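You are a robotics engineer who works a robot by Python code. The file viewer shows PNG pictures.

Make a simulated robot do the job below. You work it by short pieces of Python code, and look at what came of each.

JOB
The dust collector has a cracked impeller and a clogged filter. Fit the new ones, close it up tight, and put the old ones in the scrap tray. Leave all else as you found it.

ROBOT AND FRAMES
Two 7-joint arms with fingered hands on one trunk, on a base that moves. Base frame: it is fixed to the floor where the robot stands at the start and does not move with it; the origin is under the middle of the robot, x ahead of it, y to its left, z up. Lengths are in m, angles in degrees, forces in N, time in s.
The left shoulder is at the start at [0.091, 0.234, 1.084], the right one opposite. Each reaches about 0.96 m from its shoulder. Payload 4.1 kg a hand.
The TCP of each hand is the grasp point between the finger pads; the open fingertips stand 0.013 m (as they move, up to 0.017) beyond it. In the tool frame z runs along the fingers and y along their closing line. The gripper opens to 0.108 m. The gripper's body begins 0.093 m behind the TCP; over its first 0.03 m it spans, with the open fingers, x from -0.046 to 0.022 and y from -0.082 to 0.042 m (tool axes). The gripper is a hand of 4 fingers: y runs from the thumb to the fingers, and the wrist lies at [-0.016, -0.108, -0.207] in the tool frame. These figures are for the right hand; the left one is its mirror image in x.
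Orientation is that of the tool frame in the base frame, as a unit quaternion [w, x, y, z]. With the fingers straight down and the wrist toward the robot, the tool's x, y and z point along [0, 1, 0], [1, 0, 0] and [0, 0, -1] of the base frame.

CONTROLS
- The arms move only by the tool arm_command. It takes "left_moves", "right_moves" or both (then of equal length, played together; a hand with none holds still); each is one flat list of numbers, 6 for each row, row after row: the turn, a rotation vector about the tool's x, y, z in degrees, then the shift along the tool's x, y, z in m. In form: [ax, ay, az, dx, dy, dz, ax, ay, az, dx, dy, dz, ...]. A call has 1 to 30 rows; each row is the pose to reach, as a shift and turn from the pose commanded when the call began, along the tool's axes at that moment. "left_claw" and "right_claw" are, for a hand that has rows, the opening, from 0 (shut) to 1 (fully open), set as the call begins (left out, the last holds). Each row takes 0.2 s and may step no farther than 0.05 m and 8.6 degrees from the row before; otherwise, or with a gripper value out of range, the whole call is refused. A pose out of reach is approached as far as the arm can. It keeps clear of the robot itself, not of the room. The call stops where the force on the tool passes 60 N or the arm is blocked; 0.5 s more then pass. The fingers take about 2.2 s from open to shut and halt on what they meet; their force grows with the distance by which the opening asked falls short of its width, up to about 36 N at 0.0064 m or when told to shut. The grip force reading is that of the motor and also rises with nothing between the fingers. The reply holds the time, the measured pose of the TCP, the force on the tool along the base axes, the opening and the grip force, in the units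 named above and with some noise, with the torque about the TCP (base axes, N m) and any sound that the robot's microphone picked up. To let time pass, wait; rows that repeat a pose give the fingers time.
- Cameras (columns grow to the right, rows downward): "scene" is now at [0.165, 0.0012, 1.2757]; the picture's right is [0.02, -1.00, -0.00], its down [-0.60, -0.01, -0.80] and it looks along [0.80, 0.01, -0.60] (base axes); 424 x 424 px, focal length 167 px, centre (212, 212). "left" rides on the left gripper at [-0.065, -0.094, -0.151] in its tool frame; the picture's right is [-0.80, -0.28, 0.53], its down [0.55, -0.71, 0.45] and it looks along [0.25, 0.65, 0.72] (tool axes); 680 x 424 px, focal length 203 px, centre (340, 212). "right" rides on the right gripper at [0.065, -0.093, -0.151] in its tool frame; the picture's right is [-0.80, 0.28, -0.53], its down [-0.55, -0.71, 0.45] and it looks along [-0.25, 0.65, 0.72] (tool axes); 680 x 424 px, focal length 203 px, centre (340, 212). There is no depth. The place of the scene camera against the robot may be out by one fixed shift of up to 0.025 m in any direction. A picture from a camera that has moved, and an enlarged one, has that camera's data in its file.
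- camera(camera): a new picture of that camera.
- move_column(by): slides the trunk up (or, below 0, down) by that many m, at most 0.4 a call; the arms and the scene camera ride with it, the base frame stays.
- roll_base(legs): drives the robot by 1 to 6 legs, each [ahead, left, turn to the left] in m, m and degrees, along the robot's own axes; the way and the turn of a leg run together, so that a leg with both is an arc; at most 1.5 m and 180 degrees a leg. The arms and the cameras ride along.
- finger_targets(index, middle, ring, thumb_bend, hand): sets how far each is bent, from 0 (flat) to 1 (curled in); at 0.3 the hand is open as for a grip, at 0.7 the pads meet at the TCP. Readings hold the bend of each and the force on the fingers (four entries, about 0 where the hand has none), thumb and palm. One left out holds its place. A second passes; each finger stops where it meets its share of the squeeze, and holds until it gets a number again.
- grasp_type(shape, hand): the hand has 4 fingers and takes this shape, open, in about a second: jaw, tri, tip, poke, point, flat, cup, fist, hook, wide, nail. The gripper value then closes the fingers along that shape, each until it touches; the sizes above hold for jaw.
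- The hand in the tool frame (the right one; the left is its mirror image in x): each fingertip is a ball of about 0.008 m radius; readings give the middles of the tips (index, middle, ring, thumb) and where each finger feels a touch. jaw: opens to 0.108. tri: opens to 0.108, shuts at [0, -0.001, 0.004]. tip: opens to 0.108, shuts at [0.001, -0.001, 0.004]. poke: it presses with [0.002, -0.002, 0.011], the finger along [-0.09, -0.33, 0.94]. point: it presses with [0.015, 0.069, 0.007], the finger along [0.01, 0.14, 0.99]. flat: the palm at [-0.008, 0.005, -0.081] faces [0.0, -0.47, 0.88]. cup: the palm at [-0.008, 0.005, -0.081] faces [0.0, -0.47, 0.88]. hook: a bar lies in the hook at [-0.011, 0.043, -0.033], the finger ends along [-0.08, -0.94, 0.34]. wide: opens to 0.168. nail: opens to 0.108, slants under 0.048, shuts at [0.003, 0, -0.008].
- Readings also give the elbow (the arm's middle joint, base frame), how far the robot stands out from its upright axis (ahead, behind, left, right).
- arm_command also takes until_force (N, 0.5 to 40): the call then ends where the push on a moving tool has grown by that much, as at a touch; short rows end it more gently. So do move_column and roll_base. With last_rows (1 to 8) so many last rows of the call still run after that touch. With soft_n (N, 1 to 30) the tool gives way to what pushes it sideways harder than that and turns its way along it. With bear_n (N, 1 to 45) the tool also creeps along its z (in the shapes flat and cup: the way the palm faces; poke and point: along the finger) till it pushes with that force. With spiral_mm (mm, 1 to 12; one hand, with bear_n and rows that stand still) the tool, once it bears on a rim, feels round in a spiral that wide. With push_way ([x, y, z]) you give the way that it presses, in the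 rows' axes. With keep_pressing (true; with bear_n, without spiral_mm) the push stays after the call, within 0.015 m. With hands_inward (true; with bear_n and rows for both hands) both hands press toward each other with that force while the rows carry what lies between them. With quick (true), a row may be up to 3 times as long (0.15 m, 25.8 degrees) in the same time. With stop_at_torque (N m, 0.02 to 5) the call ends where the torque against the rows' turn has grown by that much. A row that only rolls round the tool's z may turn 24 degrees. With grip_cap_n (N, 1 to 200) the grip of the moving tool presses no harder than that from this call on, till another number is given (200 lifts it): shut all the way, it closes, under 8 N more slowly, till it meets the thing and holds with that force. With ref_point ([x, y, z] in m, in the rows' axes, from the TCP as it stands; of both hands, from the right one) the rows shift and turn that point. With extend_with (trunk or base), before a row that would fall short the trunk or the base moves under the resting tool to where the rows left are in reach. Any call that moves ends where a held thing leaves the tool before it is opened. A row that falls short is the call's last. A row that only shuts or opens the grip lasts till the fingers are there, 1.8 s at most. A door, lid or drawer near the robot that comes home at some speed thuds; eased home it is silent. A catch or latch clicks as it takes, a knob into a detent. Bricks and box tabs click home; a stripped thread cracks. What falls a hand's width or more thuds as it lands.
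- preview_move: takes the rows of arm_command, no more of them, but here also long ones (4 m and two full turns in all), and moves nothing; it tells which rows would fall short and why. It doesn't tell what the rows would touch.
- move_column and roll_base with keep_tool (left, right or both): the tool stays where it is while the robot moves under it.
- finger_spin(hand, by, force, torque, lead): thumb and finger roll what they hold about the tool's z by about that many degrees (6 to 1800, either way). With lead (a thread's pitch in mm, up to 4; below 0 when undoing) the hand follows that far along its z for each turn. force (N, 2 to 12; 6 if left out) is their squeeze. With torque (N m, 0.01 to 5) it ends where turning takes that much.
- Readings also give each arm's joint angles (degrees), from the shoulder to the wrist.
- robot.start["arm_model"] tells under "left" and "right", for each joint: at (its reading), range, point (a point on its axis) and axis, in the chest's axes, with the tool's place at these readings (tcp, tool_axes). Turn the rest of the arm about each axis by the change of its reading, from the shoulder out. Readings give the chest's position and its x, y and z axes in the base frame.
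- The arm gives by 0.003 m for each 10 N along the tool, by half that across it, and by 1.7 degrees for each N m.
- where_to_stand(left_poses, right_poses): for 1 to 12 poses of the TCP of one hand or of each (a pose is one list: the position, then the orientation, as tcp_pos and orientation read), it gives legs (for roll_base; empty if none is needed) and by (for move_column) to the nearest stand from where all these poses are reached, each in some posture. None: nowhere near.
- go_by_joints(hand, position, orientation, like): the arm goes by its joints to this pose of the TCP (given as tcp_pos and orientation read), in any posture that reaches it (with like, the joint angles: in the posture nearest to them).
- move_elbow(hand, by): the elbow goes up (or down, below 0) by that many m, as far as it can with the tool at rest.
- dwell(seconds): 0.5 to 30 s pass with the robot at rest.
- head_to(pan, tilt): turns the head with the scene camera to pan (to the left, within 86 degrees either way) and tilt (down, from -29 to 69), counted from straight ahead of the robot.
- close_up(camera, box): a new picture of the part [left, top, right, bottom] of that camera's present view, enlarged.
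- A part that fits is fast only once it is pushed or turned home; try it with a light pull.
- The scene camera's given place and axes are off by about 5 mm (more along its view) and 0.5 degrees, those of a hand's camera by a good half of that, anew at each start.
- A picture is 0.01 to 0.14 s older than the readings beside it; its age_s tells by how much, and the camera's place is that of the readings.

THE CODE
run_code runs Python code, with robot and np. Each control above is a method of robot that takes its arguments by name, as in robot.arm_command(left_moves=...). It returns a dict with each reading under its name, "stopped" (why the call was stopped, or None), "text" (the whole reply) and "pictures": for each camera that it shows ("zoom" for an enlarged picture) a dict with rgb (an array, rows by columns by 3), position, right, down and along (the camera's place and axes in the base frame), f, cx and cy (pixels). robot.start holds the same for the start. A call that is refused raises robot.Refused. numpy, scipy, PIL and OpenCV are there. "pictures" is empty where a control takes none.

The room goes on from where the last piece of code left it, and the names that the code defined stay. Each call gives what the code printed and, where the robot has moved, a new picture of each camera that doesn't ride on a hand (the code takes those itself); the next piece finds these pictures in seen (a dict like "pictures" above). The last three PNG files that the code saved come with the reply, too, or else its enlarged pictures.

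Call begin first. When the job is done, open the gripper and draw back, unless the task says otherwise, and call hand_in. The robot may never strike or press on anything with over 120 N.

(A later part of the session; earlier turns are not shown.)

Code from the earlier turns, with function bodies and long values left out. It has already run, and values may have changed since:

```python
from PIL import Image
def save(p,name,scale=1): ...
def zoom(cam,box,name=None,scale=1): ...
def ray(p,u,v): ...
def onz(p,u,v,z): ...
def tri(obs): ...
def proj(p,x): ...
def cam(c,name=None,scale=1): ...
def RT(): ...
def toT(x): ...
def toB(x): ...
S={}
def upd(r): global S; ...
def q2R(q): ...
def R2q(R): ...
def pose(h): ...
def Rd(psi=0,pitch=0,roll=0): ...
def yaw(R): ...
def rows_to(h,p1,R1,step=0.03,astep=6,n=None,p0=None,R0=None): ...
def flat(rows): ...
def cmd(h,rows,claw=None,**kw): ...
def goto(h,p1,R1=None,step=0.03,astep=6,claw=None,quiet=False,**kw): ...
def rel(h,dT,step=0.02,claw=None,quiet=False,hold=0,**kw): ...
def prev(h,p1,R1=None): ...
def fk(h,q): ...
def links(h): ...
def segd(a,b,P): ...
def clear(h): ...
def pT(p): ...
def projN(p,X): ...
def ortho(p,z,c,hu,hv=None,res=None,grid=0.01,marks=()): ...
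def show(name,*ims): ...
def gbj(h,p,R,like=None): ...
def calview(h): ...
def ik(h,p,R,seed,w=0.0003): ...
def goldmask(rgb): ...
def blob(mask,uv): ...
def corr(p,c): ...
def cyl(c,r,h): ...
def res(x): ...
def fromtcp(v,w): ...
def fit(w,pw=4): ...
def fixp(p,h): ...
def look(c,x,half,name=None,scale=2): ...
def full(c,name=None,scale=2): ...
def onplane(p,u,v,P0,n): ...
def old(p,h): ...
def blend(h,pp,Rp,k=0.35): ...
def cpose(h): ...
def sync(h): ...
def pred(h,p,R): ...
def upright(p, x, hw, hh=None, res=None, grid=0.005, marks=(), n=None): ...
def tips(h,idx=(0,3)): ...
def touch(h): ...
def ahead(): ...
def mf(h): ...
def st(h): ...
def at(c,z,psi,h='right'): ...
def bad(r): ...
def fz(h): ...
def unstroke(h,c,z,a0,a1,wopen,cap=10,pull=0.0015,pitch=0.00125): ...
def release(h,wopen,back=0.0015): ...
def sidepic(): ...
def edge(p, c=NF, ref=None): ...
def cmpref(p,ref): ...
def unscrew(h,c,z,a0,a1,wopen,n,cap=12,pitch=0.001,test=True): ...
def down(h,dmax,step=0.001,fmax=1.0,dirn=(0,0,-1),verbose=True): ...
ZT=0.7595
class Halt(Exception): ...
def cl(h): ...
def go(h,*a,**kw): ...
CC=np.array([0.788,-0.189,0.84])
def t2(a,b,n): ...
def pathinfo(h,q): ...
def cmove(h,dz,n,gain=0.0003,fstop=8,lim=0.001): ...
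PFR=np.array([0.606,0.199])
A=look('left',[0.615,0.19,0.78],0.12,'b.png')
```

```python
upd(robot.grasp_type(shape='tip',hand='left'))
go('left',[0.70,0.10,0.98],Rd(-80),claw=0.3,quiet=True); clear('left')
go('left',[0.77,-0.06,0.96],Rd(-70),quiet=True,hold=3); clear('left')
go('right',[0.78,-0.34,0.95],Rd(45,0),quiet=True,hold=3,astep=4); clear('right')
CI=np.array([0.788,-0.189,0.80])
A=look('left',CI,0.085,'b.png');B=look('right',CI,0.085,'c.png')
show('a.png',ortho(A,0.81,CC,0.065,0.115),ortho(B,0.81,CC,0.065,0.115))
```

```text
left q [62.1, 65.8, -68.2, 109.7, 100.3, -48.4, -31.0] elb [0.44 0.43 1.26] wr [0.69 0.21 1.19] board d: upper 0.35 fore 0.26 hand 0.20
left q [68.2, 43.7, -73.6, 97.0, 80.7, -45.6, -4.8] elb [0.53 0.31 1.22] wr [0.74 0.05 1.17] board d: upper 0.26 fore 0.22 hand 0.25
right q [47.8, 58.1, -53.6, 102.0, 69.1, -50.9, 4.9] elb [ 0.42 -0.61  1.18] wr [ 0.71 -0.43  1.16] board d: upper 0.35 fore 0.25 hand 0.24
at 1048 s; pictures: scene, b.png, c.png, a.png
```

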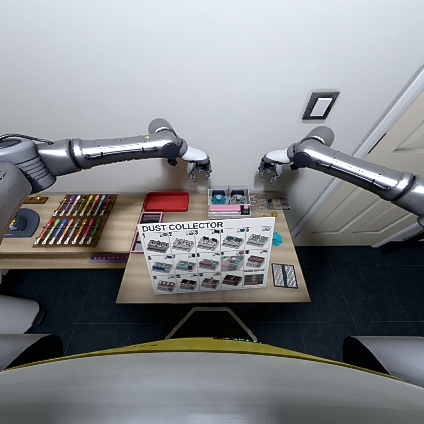

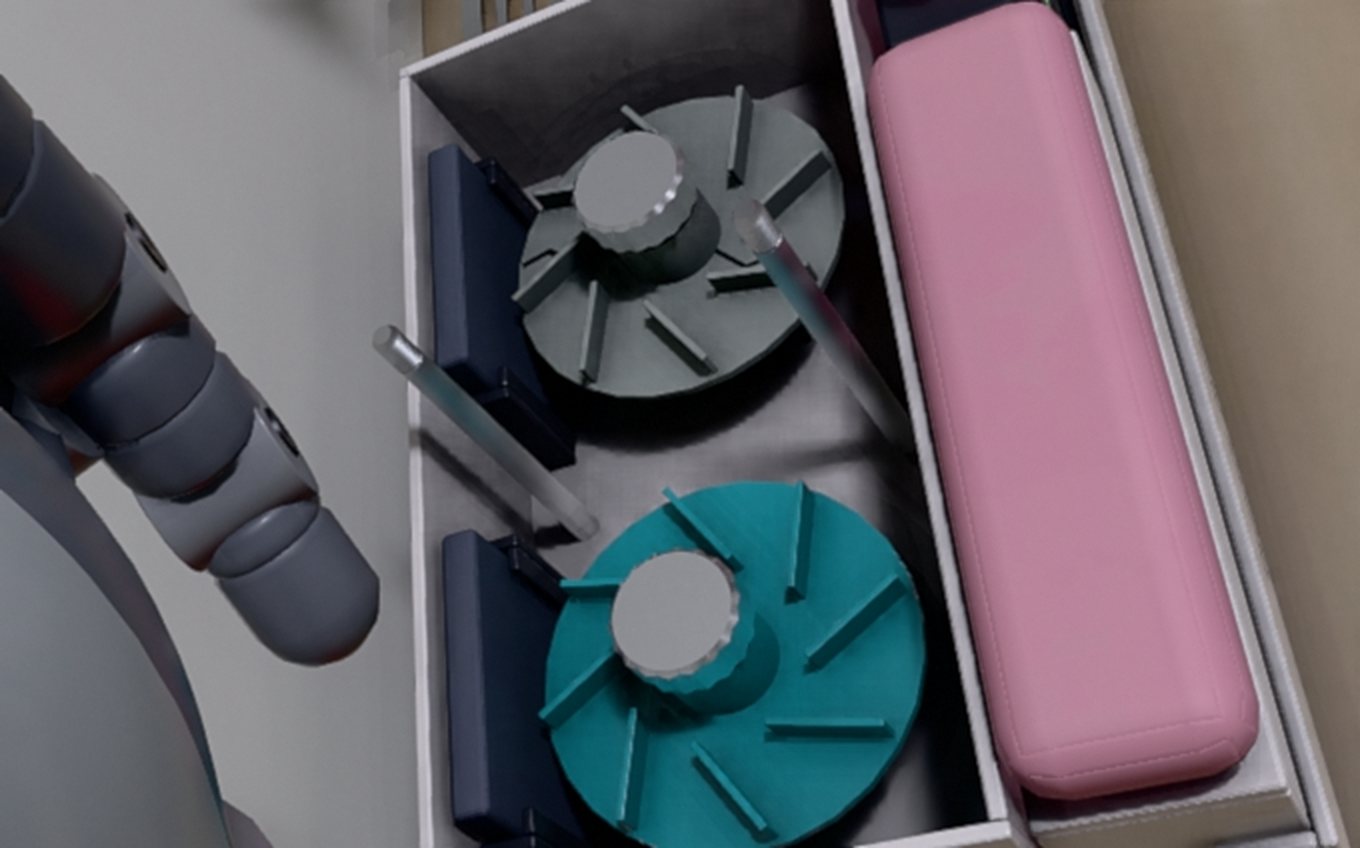

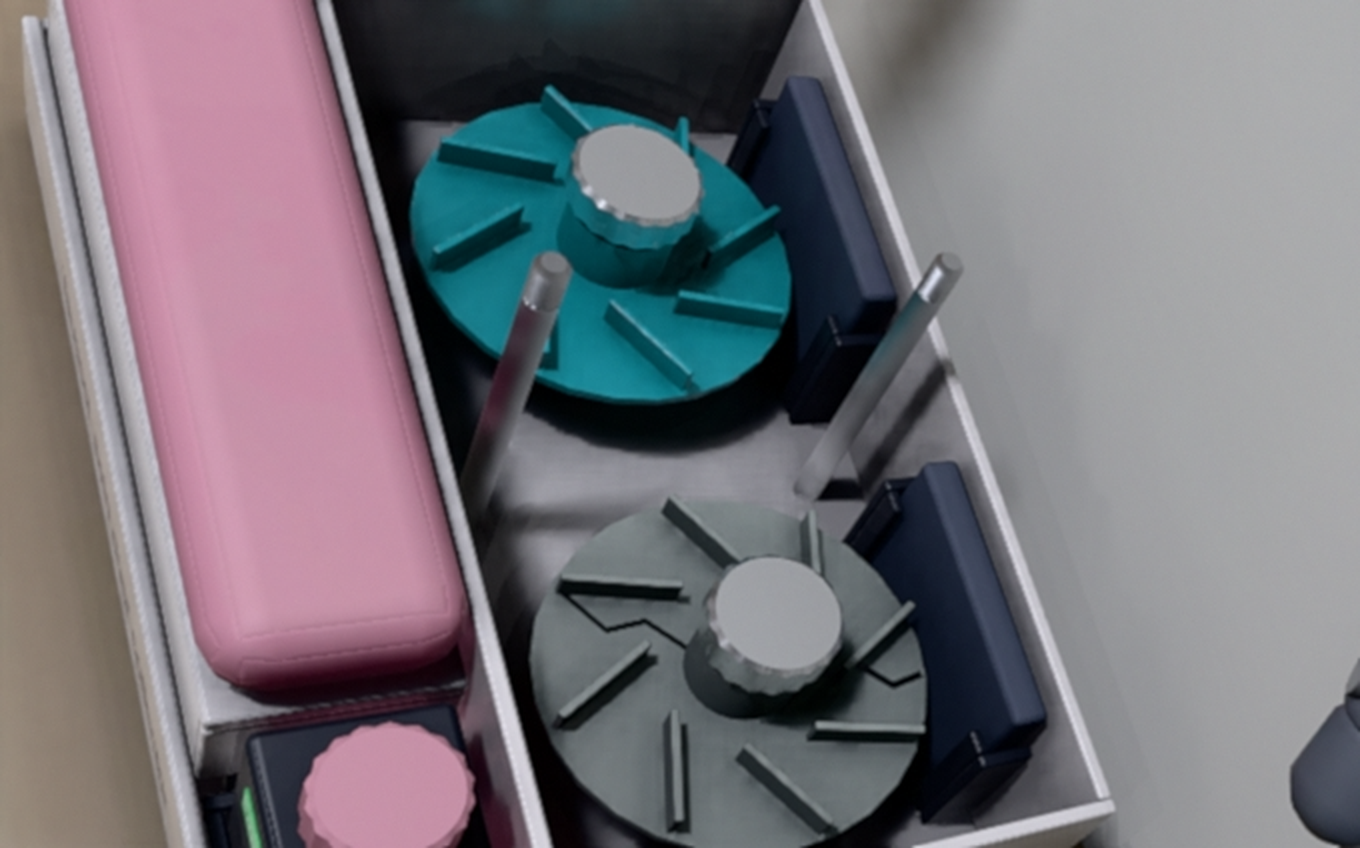

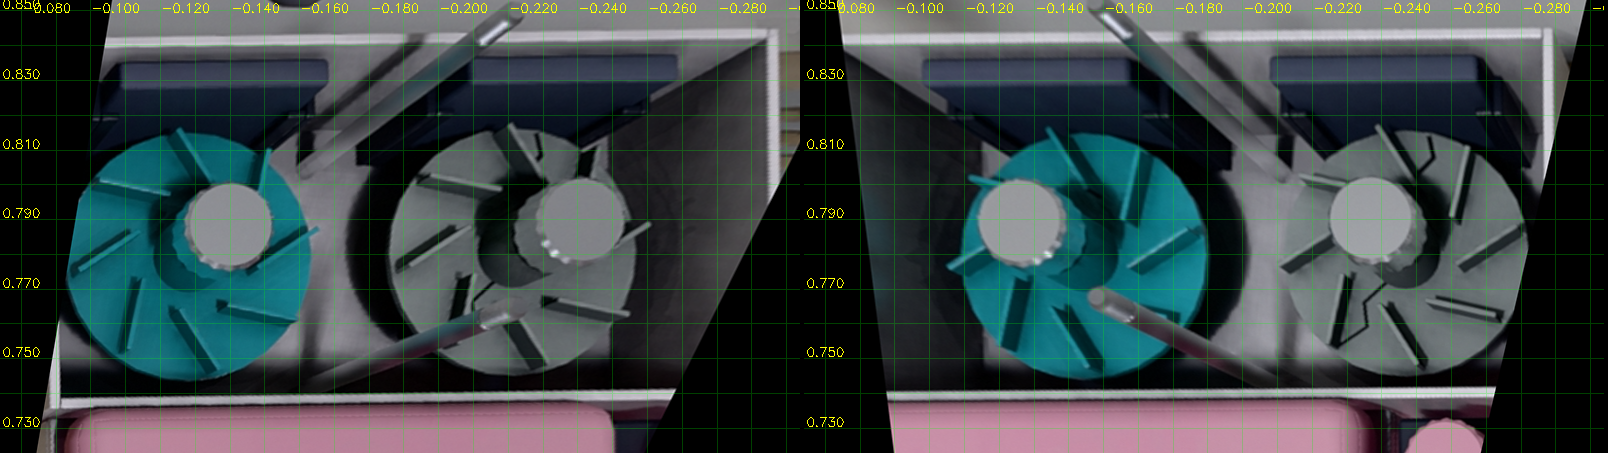

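```python
t2((628,181),(777,613),'hub nut R top')
t2((675,613),(635,175),'hub nut L top')
t2((385,337),(950,262),'studB'); t2((745,210),(551,264),'studF')
t2((402,70),(1113,806),'housing BR corner')
t2((431,152),(1043,722),'baffle R top back-right')
t2((466,366),(925,466),'baffle R top front-left')
t2((826,153),(558,718),'blade tip a')
t2((514,298),(911,604),'blade tip b')
t2((741,87),(678,826),'blade tip c')
t2((746,262),(645,622),'crack kink')
IN_A,IN_B=A,B
A=look('left',[0.788,-0.24,0.80],0.035,'b.png');B=look('right',[0.788,-0.24,0.80],0.035,'c.png')
show('a.png',upright(A,[0.788,-0.24,0.80],0.04,0.03),upright(B,[0.788,-0.24,0.80],0.04,0.03))
```

```text
hub nut R top [ 0.7884 -0.2381  0.8131] [0.0002 0.0002]
hub nut L top [ 0.7871 -0.1384  0.8123] [0.0002 0.0002]
studB [ 0.8239 -0.1881  0.8536] [0.0003 0.0003]
studF [ 0.7517 -0.1889  0.8542] [0.0003 0.0003]
housing BR corner [ 0.8401 -0.2897  0.8173] [0.0001 0.0001]
baffle R top back-right [ 0.836  -0.268   0.8106] [0.0003 0.0003]
baffle R top front-left [ 0.8299 -0.208   0.8092] [0.0001 0.0001]
blade tip a [ 0.7521 -0.2442  0.7927] [0.0004 0.0004]
blade tip b [ 0.8247 -0.2324  0.7947] [0.0001 0.0001]
blade tip c [ 0.7674 -0.2688  0.7937] [0. 0.]
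crack kink [ 0.773  -0.2262  0.789 ] [0.0002 0.0002]
at 1048 s; pictures: b.png, c.png, a.png
```

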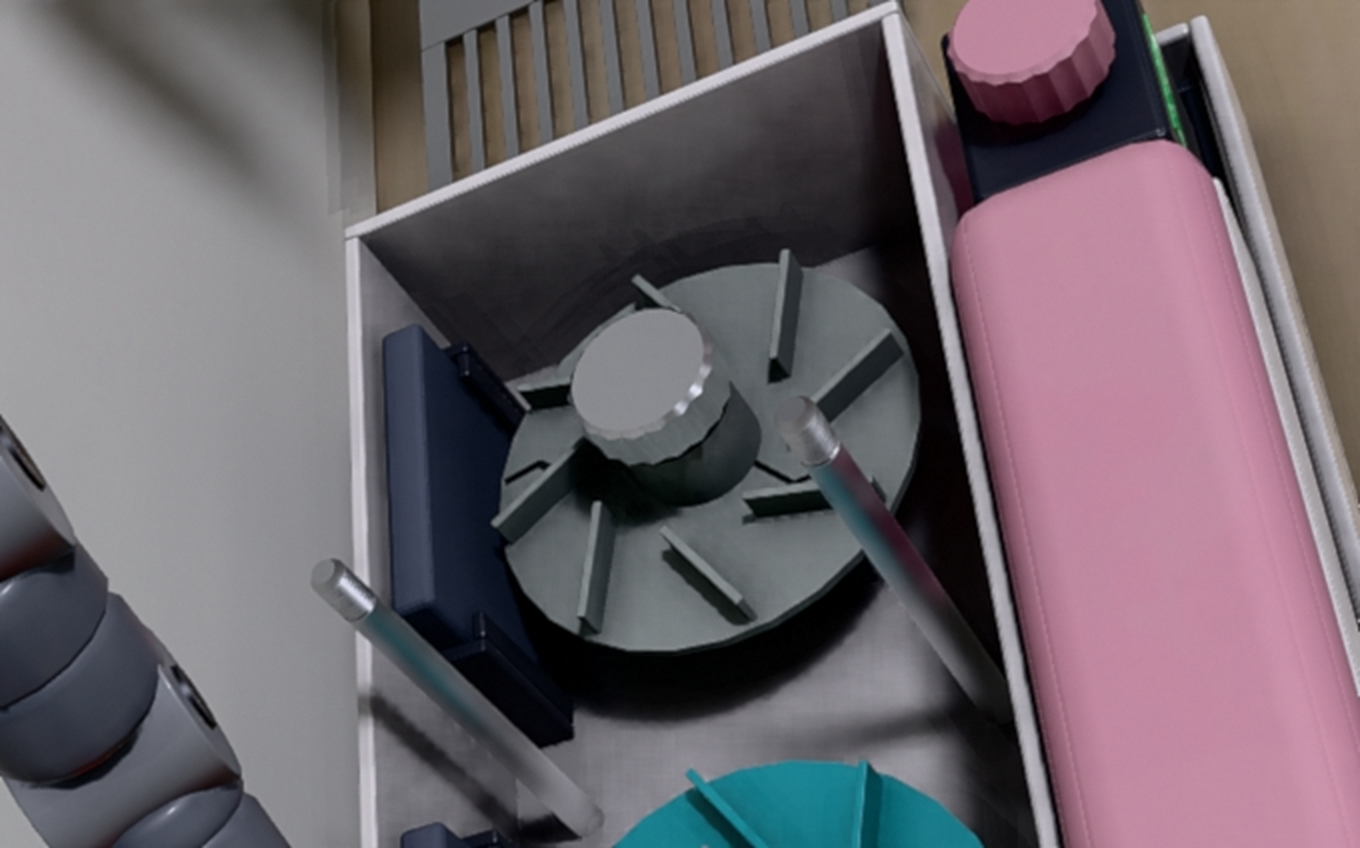

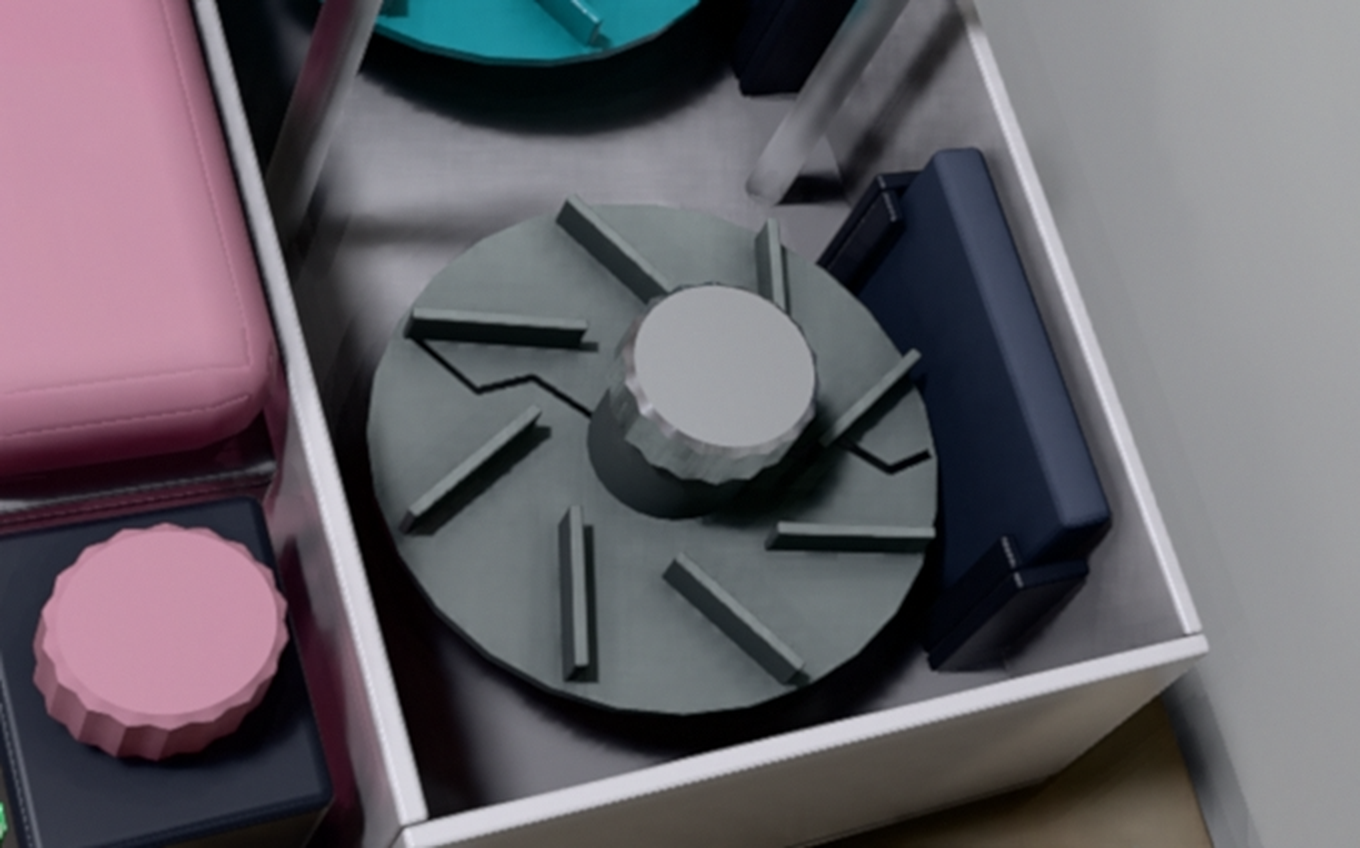

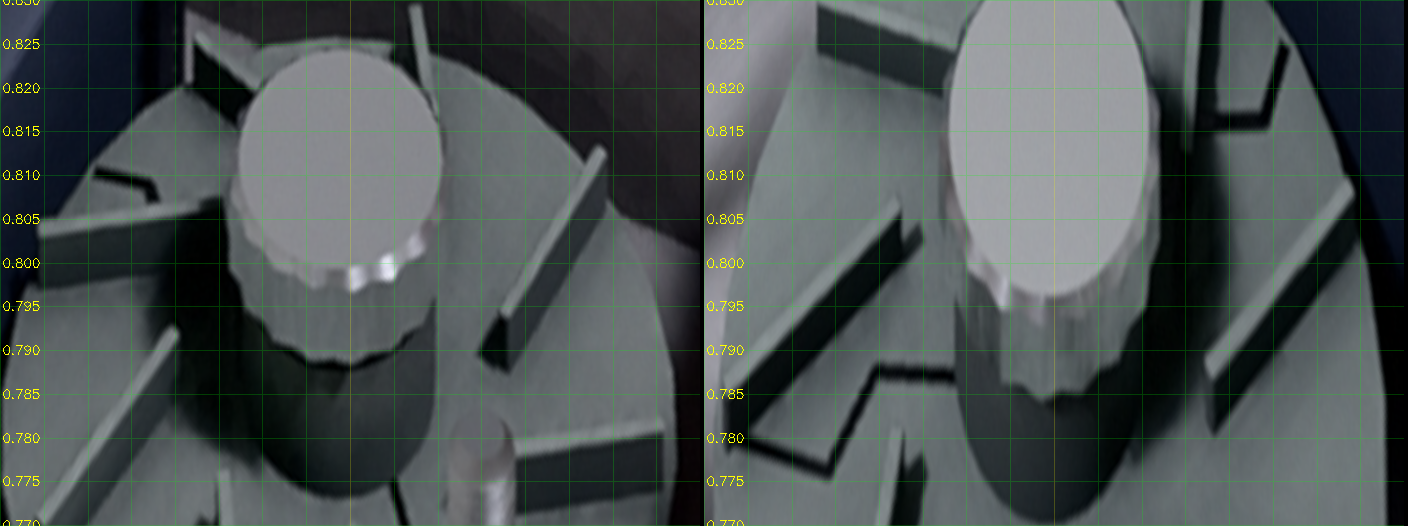

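```python
HN=np.array([0.7884,-0.2381,0.8131])
go('left',[0.76,0.02,0.95],Rd(-72,-12),quiet=True,astep=4); clear('left')
go('right',[0.77,-0.28,0.93],Rd(10),quiet=True,claw=0.034/0.108,astep=4); clear('right')
upd(robot.move_elbow(hand='right',by=0.11)); clear('right')
for ps in (-12,10,35): pred('right',*at(HN,0.8145,ps))
go('right',*at(HN,0.87,10),quiet=True,step=0.015); clear('right')
go('right',*at(HN,0.835,10),step=0.008,hold=3); clear('right')
A=look('left',HN+[0,0,0.015],0.06,'b.png');B=look('right',HN,0.045)
show('a.png',ortho(B,HN[2],HN,0.05,grid=0.005,marks=[(HN[0],HN[1],0.012)]))
```

```text
left q [58.3, 55.1, -66.3, 100.7, 95.6, -36.3, -26.7] elb [0.47 0.39 1.2 ] wr [0.72 0.17 1.13] board d: upper 0.30 fore 0.22 hand 0.24
right q [42.6, 46.0, -53.8, 108.4, 30.9, -70.4, 55.8] elb [ 0.43 -0.56  1.1 ] wr [ 0.66 -0.31  1.14] board d: upper 0.29 fore 0.15 hand 0.17
right q [61.3, 55.8, -81.6, 109.4, 34.2, -56.8, 74.9] elb [ 0.47 -0.58  1.21] wr [ 0.66 -0.31  1.14] board d: upper 0.33 fore 0.17 hand 0.17
pred right [ 54.  37. -83.  90.  23. -67.  96.] err 0.0000 elb [ 0.49 -0.5   1.12] wr [ 0.68 -0.23  1.02] board d: upper 0.22 fore 0.09 hand 0.16
pred right [ 54.  42. -84.  91.  25. -50.  77.] err 0.0000 elb [ 0.48 -0.52  1.13] wr [ 0.68 -0.27  1.02] board d: upper 0.25 fore 0.11 hand 0.16
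pred right [ 60.  45. -92.  89.  38. -29.  51.] err 0.0000 elb [ 0.49 -0.53  1.17] wr [ 0.71 -0.31  1.02] board d: upper 0.27 fore 0.15 hand 0.18
right q [58.5, 45.6, -83.1, 98.5, 29.2, -54.7, 76.2] elb [ 0.49 -0.53  1.17] wr [ 0.68 -0.27  1.08] board d: upper 0.27 fore 0.14 hand 0.17
right t=1056.1 p=[ 0.7881 -0.2364  0.8349] yaw=10.1 z=[-0.003 -0.003] F=[ 0.5  0.8 -0.6] Fm=[-0.1 -0.   0.3] Tq=[0. 0. 0.] w=0.0308 ff=[0.1, 0.0, 0.1, 0.0, 0.0, 0.1] ahead=0.839
   >> stops so far: 1
right q [55.5, 43.4, -83.2, 94.5, 26.1, -52.3, 76.3] elb [ 0.48 -0.53  1.14] wr [ 0.68 -0.27  1.04] board d: upper 0.26 fore 0.12 hand 0.16
at 1056 s; pictures: scene, b.png, a.png
```

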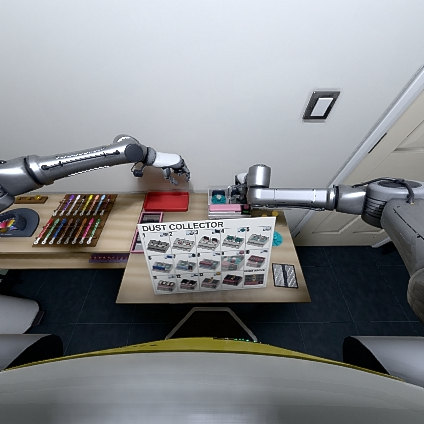

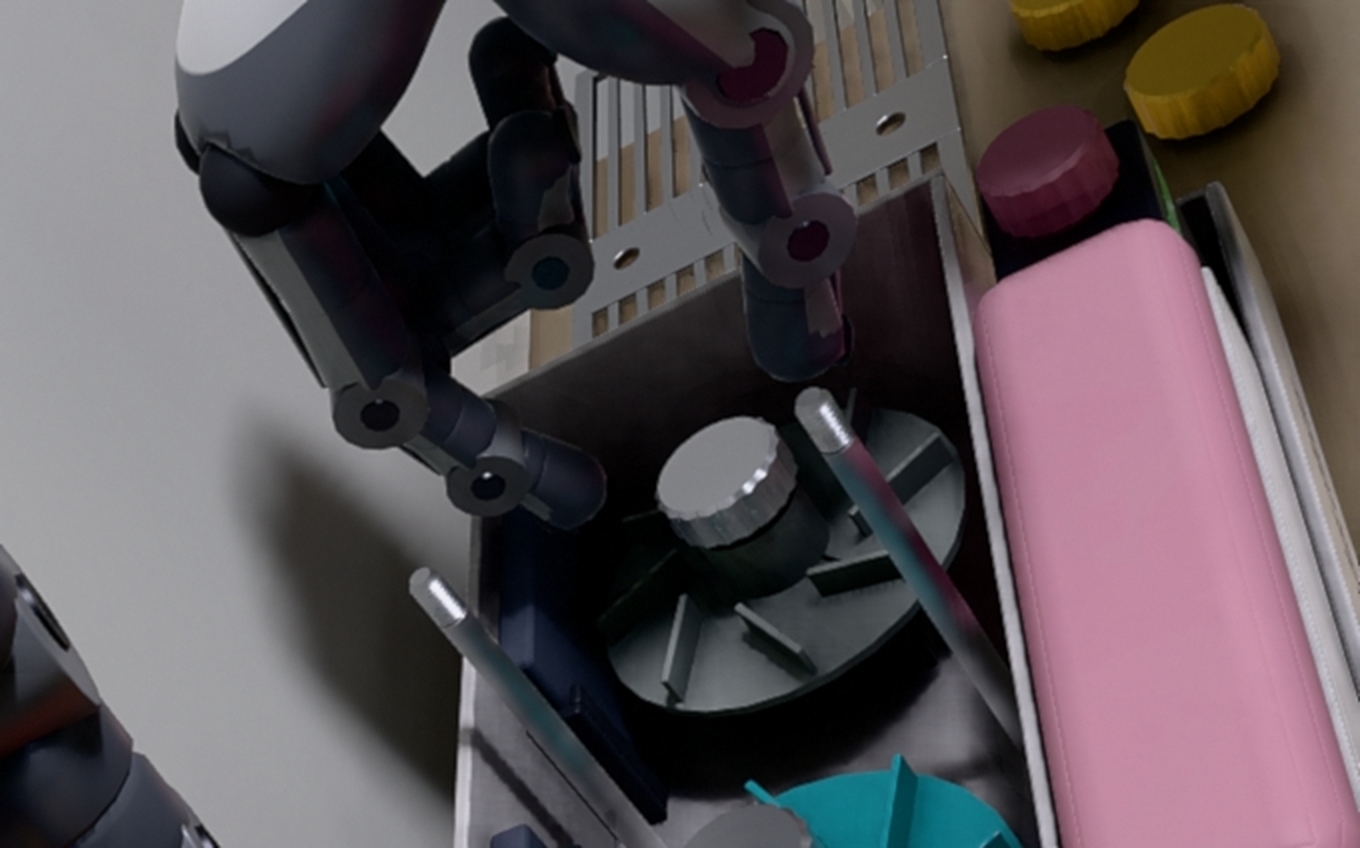

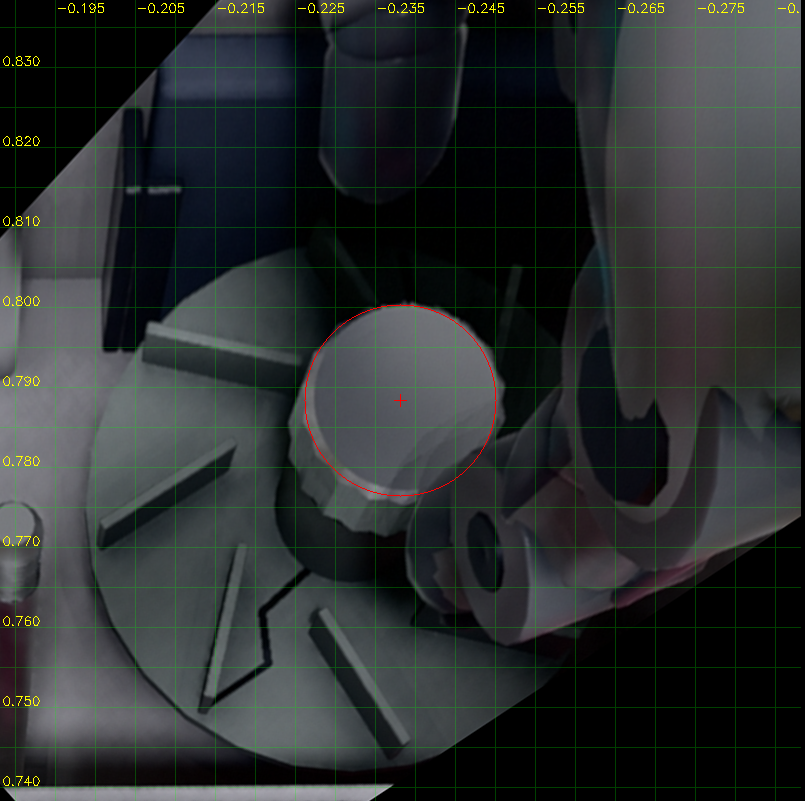

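```python
upd(robot.move_elbow(hand='right',by=0.06)); clear('right')
go('right',*at(HN,0.825,-10),step=0.005,claw=0.036/0.108,hold=2,astep=5); clear('right')
go('right',*at(HN,0.8148,-10),step=0.003,hold=3); clear('right')
go('right',claw=0,hold=3,grip_cap_n=12,k=0)
A1=look('left',HN+[0,0,-0.01],0.04);B1=look('right',HN,0.025)
for ps in (-7,-4,0,8,20,35):
    go('right',*at(HN,0.8148,ps),astep=4,hold=3,k=0,quiet=True)
    print(ps,'yaw %.1f'%yaw(pose('right')[1]),mf('right').round(1),toT(S['right_torque']).round(2),S['right_finger forces'],'%.3f'%ahead())
    if ps==0: B2=look('right',HN,0.025)
clear('right')
A2=look('left',HN+[0,0,-0.01],0.04);B3=look('right',HN,0.025)
show('a.png',B1['rgb'][:,120:560],B2['rgb'][:,120:560],B3['rgb'][:,120:560]); show('b.png',A1['rgb'],A2['rgb'])
```

```text
right q [66.7, 44.7, -100.5, 94.4, 25.3, -45.1, 91.0] elb [ 0.51 -0.52  1.2 ] wr [ 0.68 -0.27  1.05] board d: upper 0.28 fore 0.13 hand 0.16
right t=1058.5 p=[ 0.7892 -0.2375  0.823 ] yaw=-9.9 z=[-0.003  0.001] F=[ 0.5 -0.3 -0.3] Fm=[ 0.  0. -0.] Tq=[ 0.01 -0.02  0.01] w=0.0338 ff=[0.1, 0.0, 0.0, 0.0, 0.1, 0.0] ahead=0.844
   >> stops so far: 1
right q [64.7, 40.5, -97.2, 93.6, 27.0, -61.3, 105.2] elb [ 0.51 -0.5   1.18] wr [ 0.68 -0.23  1.03] board d: upper 0.25 fore 0.11 hand 0.15
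right t=1060.0 p=[ 0.7907 -0.2376  0.8167] yaw=-9.9 z=[-0.003  0.001] F=[-0.4  0.6  0.1] Fm=[-0.2  0.2  0.2] Tq=[ 0.01 -0.    0.02] w=0.0338 ff=[0.0, 0.1, 0.0, 0.0, 0.0, 0.0] ahead=0.844
   >> stops so far: 1
right q [64.0, 39.9, -97.2, 92.5, 26.4, -60.8, 105.2] elb [ 0.51 -0.5   1.17] wr [ 0.68 -0.23  1.03] board d: upper 0.24 fore 0.11 hand 0.15
right t=1062.1 p=[ 0.7909 -0.2377  0.8165] yaw=-9.9 z=[-0.003  0.001] F=[ 1.2 -0.2  0.3] Fm=[0.4 0.1 0.2] Tq=[ 0.02 -0.07  0.02] w=0.0222 ff=[4.7, 0.0, 0.0, 0.0, 4.2, 0.1] ahead=0.839
    touch [[-0.001, 0.0122, 0.0036], None, None, [-0.0031, -0.0129, 0.0013]]
   >> stops so far: 1
-7 yaw -7.2 [1.8 0.6 0.8] [-0.01 -0.06 -0.05] [5.7, 0.1, 0.0, 0.1, 4.7, 0.0] 0.838
-4 yaw -4.1 [1.1 0.5 0.2] [-0.01 -0.03  0.  ] [4.2, 0.0, 0.0, 0.1, 3.8, 0.1] 0.837
0 yaw -0.4 [0.5 0.3 0. ] [-0.04  0.   -0.02] [4.0, 0.1, 0.0, 0.0, 4.0, 0.0] 0.837
8 yaw 7.8 [-0.2  0.6  0.6] [ 0.03  0.02 -0.02] [3.4, 0.0, 0.1, 0.1, 4.3, 0.0] 0.838
20 yaw 19.7 [-1.   0.9  1.1] [-0.02  0.    0.01] [1.2, 0.0, 0.0, 0.1, 2.1, 0.0] 0.841
35 yaw 34.1 [-2.5 -1.3  1.3] [-0.17 -0.11 -0.33] [18.9, 0.0, 0.1, 0.1, 17.6, 0.0] 0.847
right q [69.9, 45.2, -108.8, 88.1, 26.4, -21.4, 74.3] elb [ 0.52 -0.52  1.22] wr [ 0.7  -0.31  1.03] board d: upper 0.29 fore 0.15 hand 0.18
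at 1071 s; pictures: scene, a.png, b.png
```

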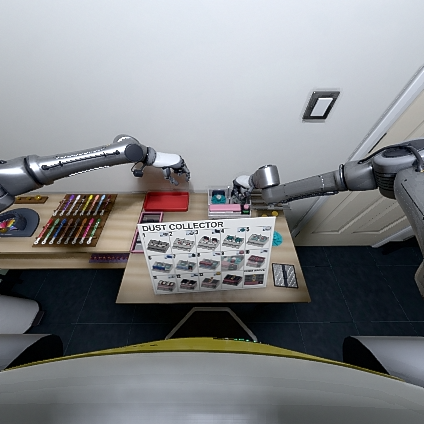

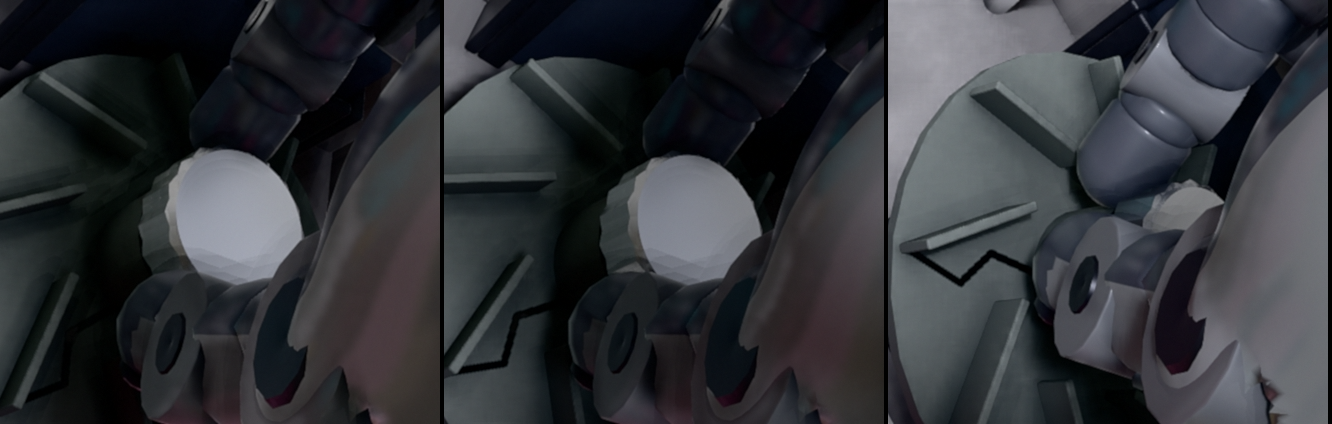

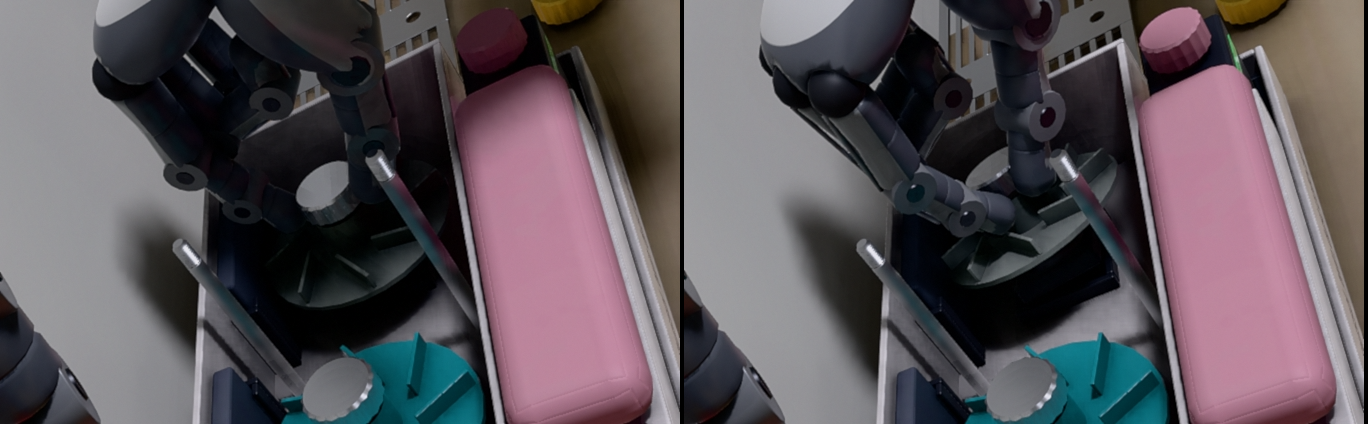

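```python
st('right'); print(S['right_fingertips'])
A=look('left',HN+[0,0,-0.02],0.04,'b.png');B=look('right',HN+[0,0,-0.01],0.05,'c.png')
```

```text
right t=1071.2 p=[ 0.7883 -0.2375  0.8159] yaw=34.1 z=[ 0.004 -0.008] F=[-3.1 -1.6  1.5] Fm=[-2.5 -1.3  1.3] Tq=[-0.17 -0.11 -0.33] w=0.0137 ff=[18.9, 0.0, 0.1, 0.1, 17.6, 0.0] ahead=0.847
    touch [[0.0026, 0.0122, 0.0097], None, None, [-0.0014, -0.0075, 0.002]]
   >> stops so far: 1
[[0.0015, 0.0106, 0.0025], [-0.0081, -0.0021, -0.0628], [-0.0268, -0.0041, -0.0708], [0.0006, -0.0098, 0.0009]]
at 1071 s; pictures: b.png, c.png
```

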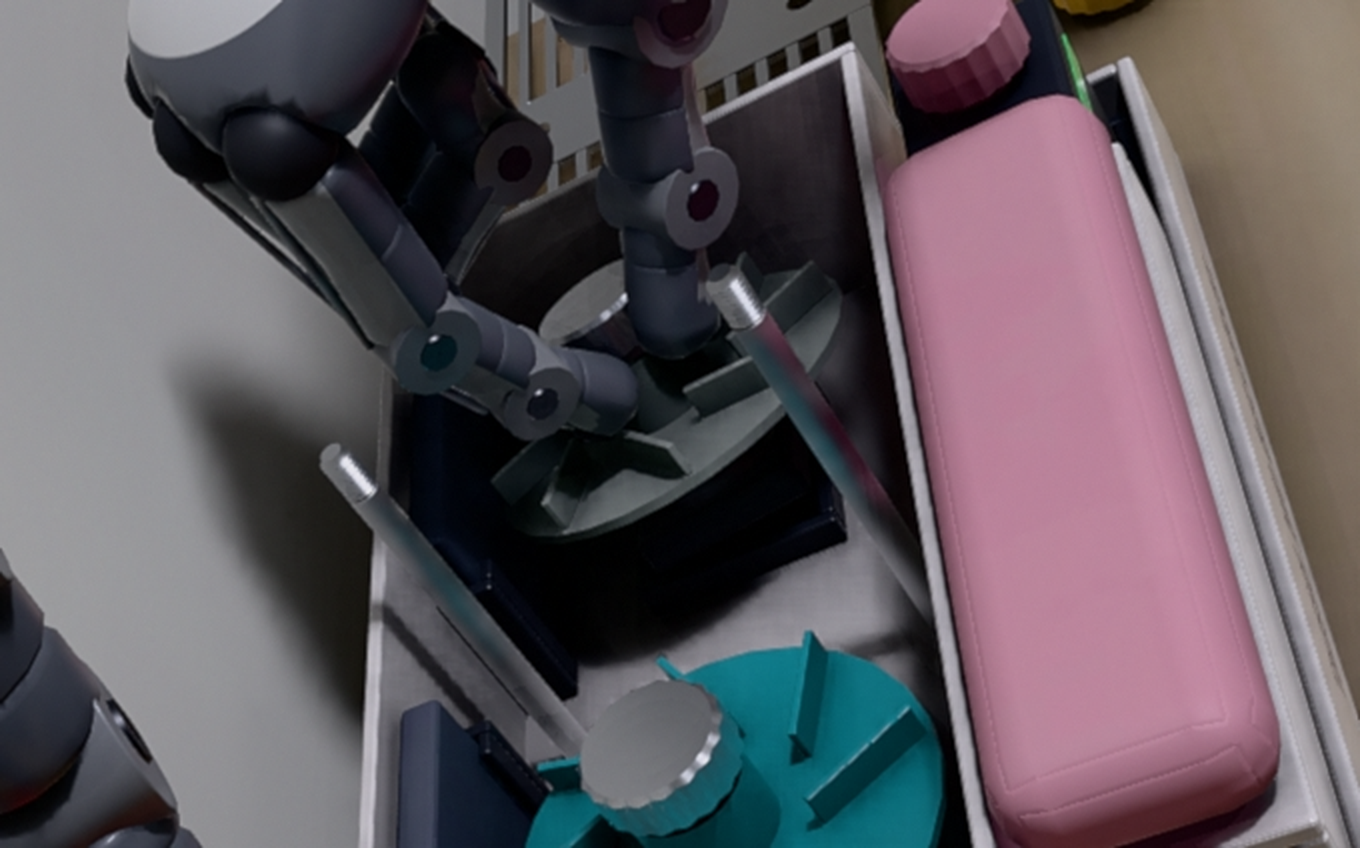

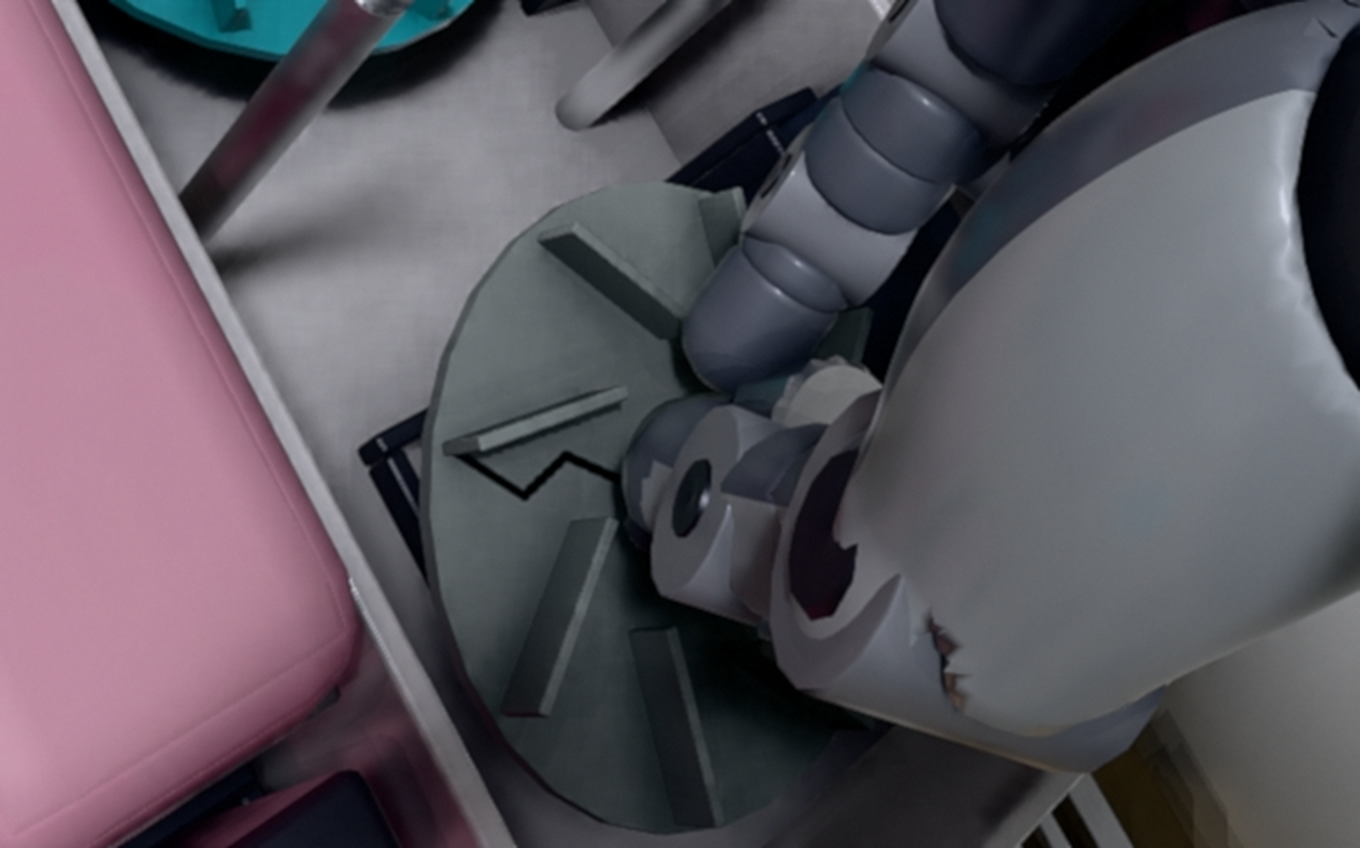

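```python
ims=[]
for w in (0.016,0.020,0.025,0.030,0.038):
    r=go('right',claw=w/0.108,hold=3,k=0,grip_cap_n=5)
    ims.append(look('left',HN+[0,0,-0.02],0.04)['rgb'][:,140:560])
Image.fromarray(np.vstack([np.hstack(ims[:3]),np.hstack(ims[3:]+[ims[0]*0])])).save('a.png')
B=look('right',HN+[0,0,-0.01],0.05,'c.png')
```

```text
right t=1072.4 p=[ 0.7878 -0.2367  0.8154] yaw=34.7 z=[ 0.004 -0.005] F=[-0.2  0.7  0.7] Fm=[-1.1 -0.1  1.2] Tq=[-0.02 -0.05 -0.01] w=0.0171 ff=[1.8, 0.0, 0.1, 0.1, 3.1, 0.1] ahead=0.848
    touch [[0.0033, 0.0121, 0.0108], None, None, [-0.0021, -0.0103, 0.0015]]
   >> stops so far: 1
right t=1074.3 p=[ 0.7877 -0.2368  0.8153] yaw=34.7 z=[ 0.004 -0.005] F=[-0.2  0.5  1.1] Fm=[-0.3  0.9  0.7] Tq=[ 0.02 -0.   -0.03] w=0.0201 ff=[0.3, 0.1, 0.0, 0.0, 0.8, 0.0] ahead=0.848
    touch [[0.0019, 0.0115, 0.0089], None, None, [-0.0047, -0.0155, 0.0026]]
   >> stops so far: 1
right t=1075.8 p=[ 0.7876 -0.2369  0.8152] yaw=34.7 z=[ 0.004 -0.005] F=[0.6 0.6 0.2] Fm=[-0.   0.6  0.3] Tq=[-0.    0.02 -0.03] w=0.0244 ff=[0.1, 0.1, 0.0, 0.0, 0.4, 0.1] ahead=0.848
    touch [None, None, None, [-0.0035, -0.013, 0.0013]]
   >> stops so far: 1
right t=1077.1 p=[ 0.7881 -0.2368  0.8151] yaw=34.7 z=[ 0.004 -0.005] F=[-1.3 -0.7  0. ] Fm=[-0.3  0.   0. ] Tq=[ 0.01 -0.   -0.03] w=0.0299 ff=[0.1, 0.1, 0.1, 0.1, 0.1, 0.0] ahead=0.848
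   >> stops so far: 1
right t=1078.3 p=[ 0.7881 -0.2368  0.8151] yaw=34.7 z=[ 0.004 -0.005] F=[ 0.6  0.8 -0.7] Fm=[-0.2 -0.   0. ] Tq=[-0.    0.02 -0.01] w=0.0358 ff=[0.0, 0.0, 0.0, 0.1, 0.0, 0.0] ahead=0.848
   >> stops so far: 1
at 1078 s; pictures: scene, a.png, c.png
```

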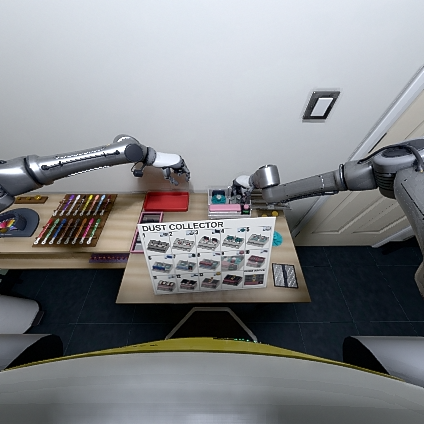

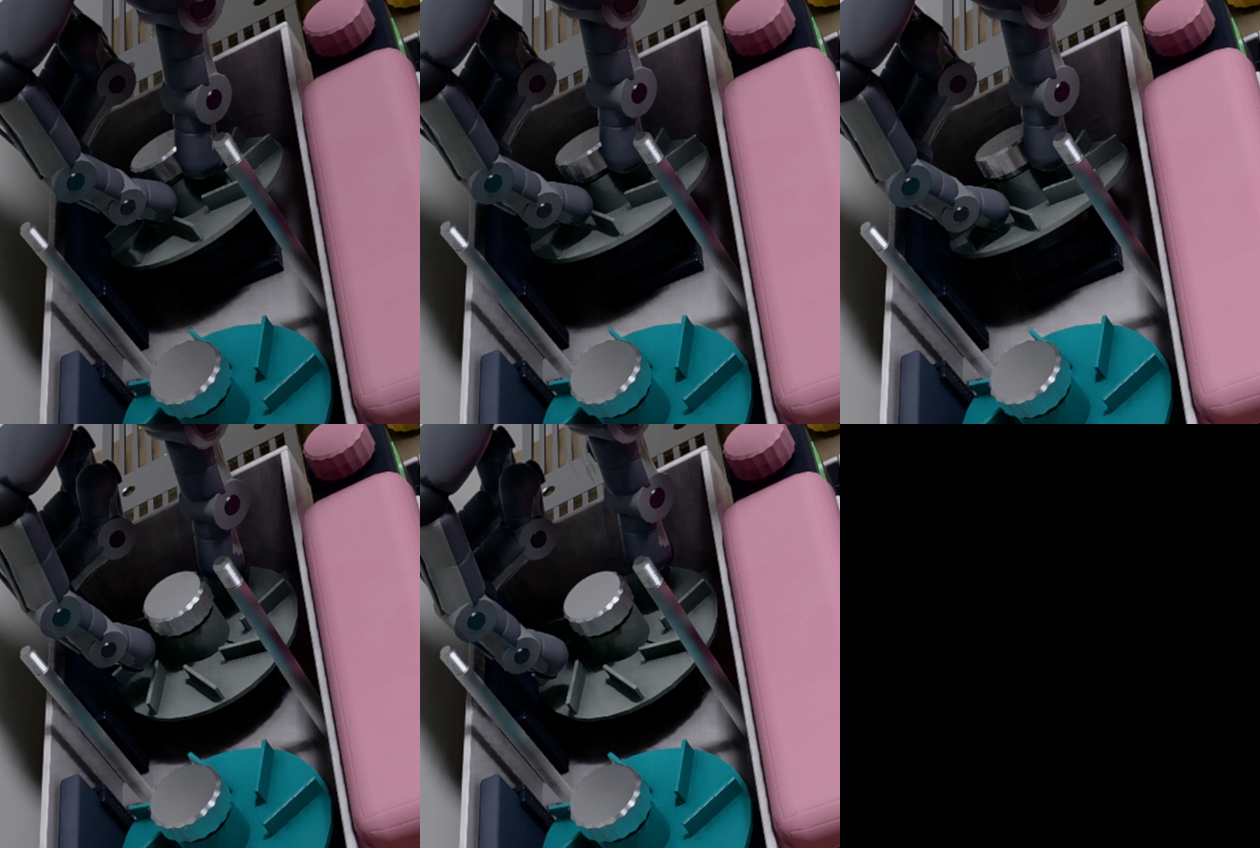

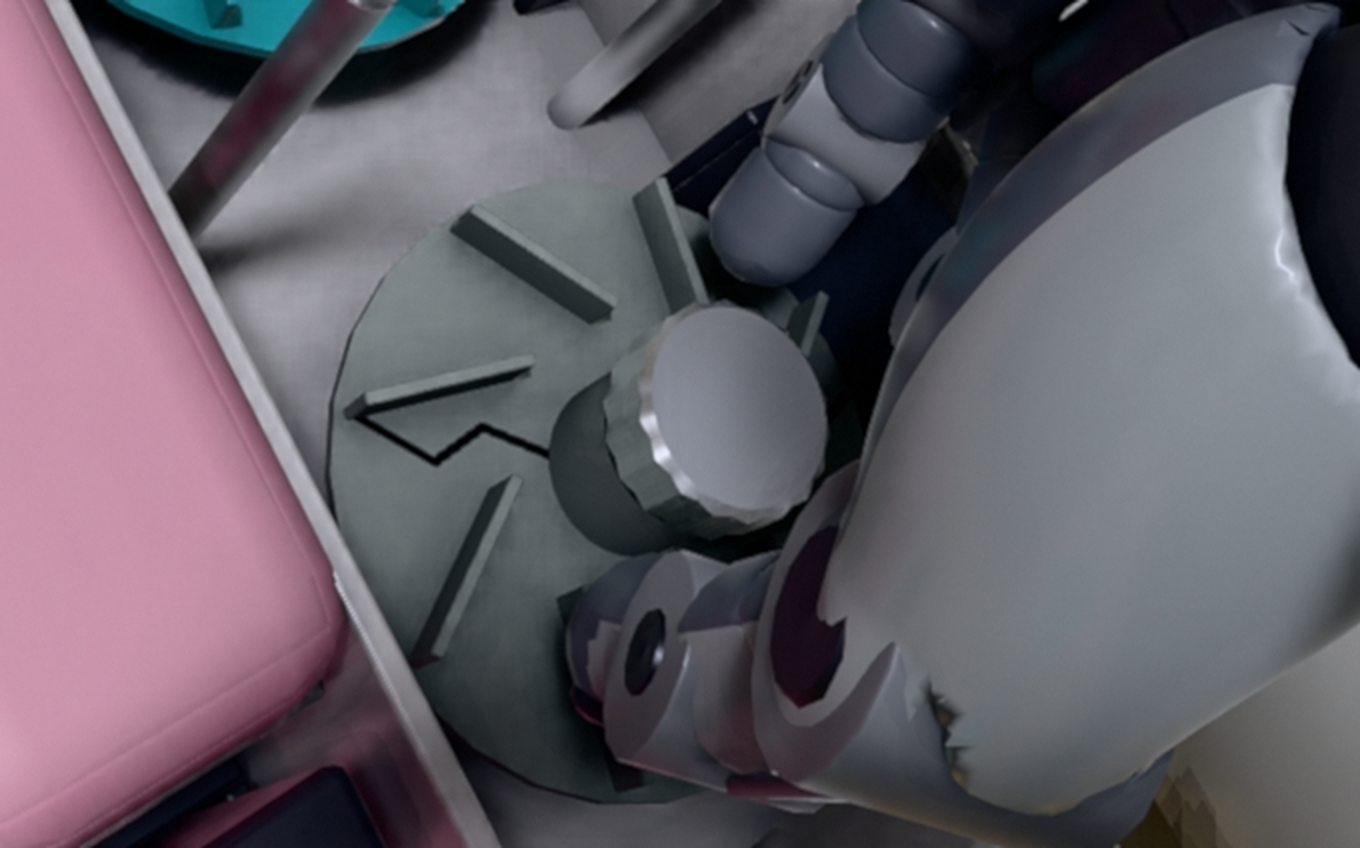

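```python
go('right',*at(HN,0.86,35),step=0.008,hold=1,quiet=True)
go('right',*at(HN+[0,-0.04,0],0.88,25),step=0.012,hold=3,quiet=True)
A=look('left',HN+[0,0,-0.015],0.04,'b.png');B=look('right',HN+[0,0,-0.015],0.045,'c.png')
show('a.png',ortho(A,0.8131,HN,0.045,grid=0.005,res=0.00015,marks=[(HN[0],HN[1],0.012)]),ortho(B,0.8131,HN,0.045,grid=0.005,res=0.00015,marks=[(HN[0],HN[1],0.012)]))
show('d.png',ortho(A,0.789,HN,0.045,grid=0.005,res=0.00015,marks=[(HN[0],HN[1],0.037)]),ortho(B,0.789,HN,0.045,grid=0.005,res=0.00015,marks=[(HN[0],HN[1],0.037)]))
```

```text
at 1082 s; pictures: scene, c.png, a.png, d.png
```

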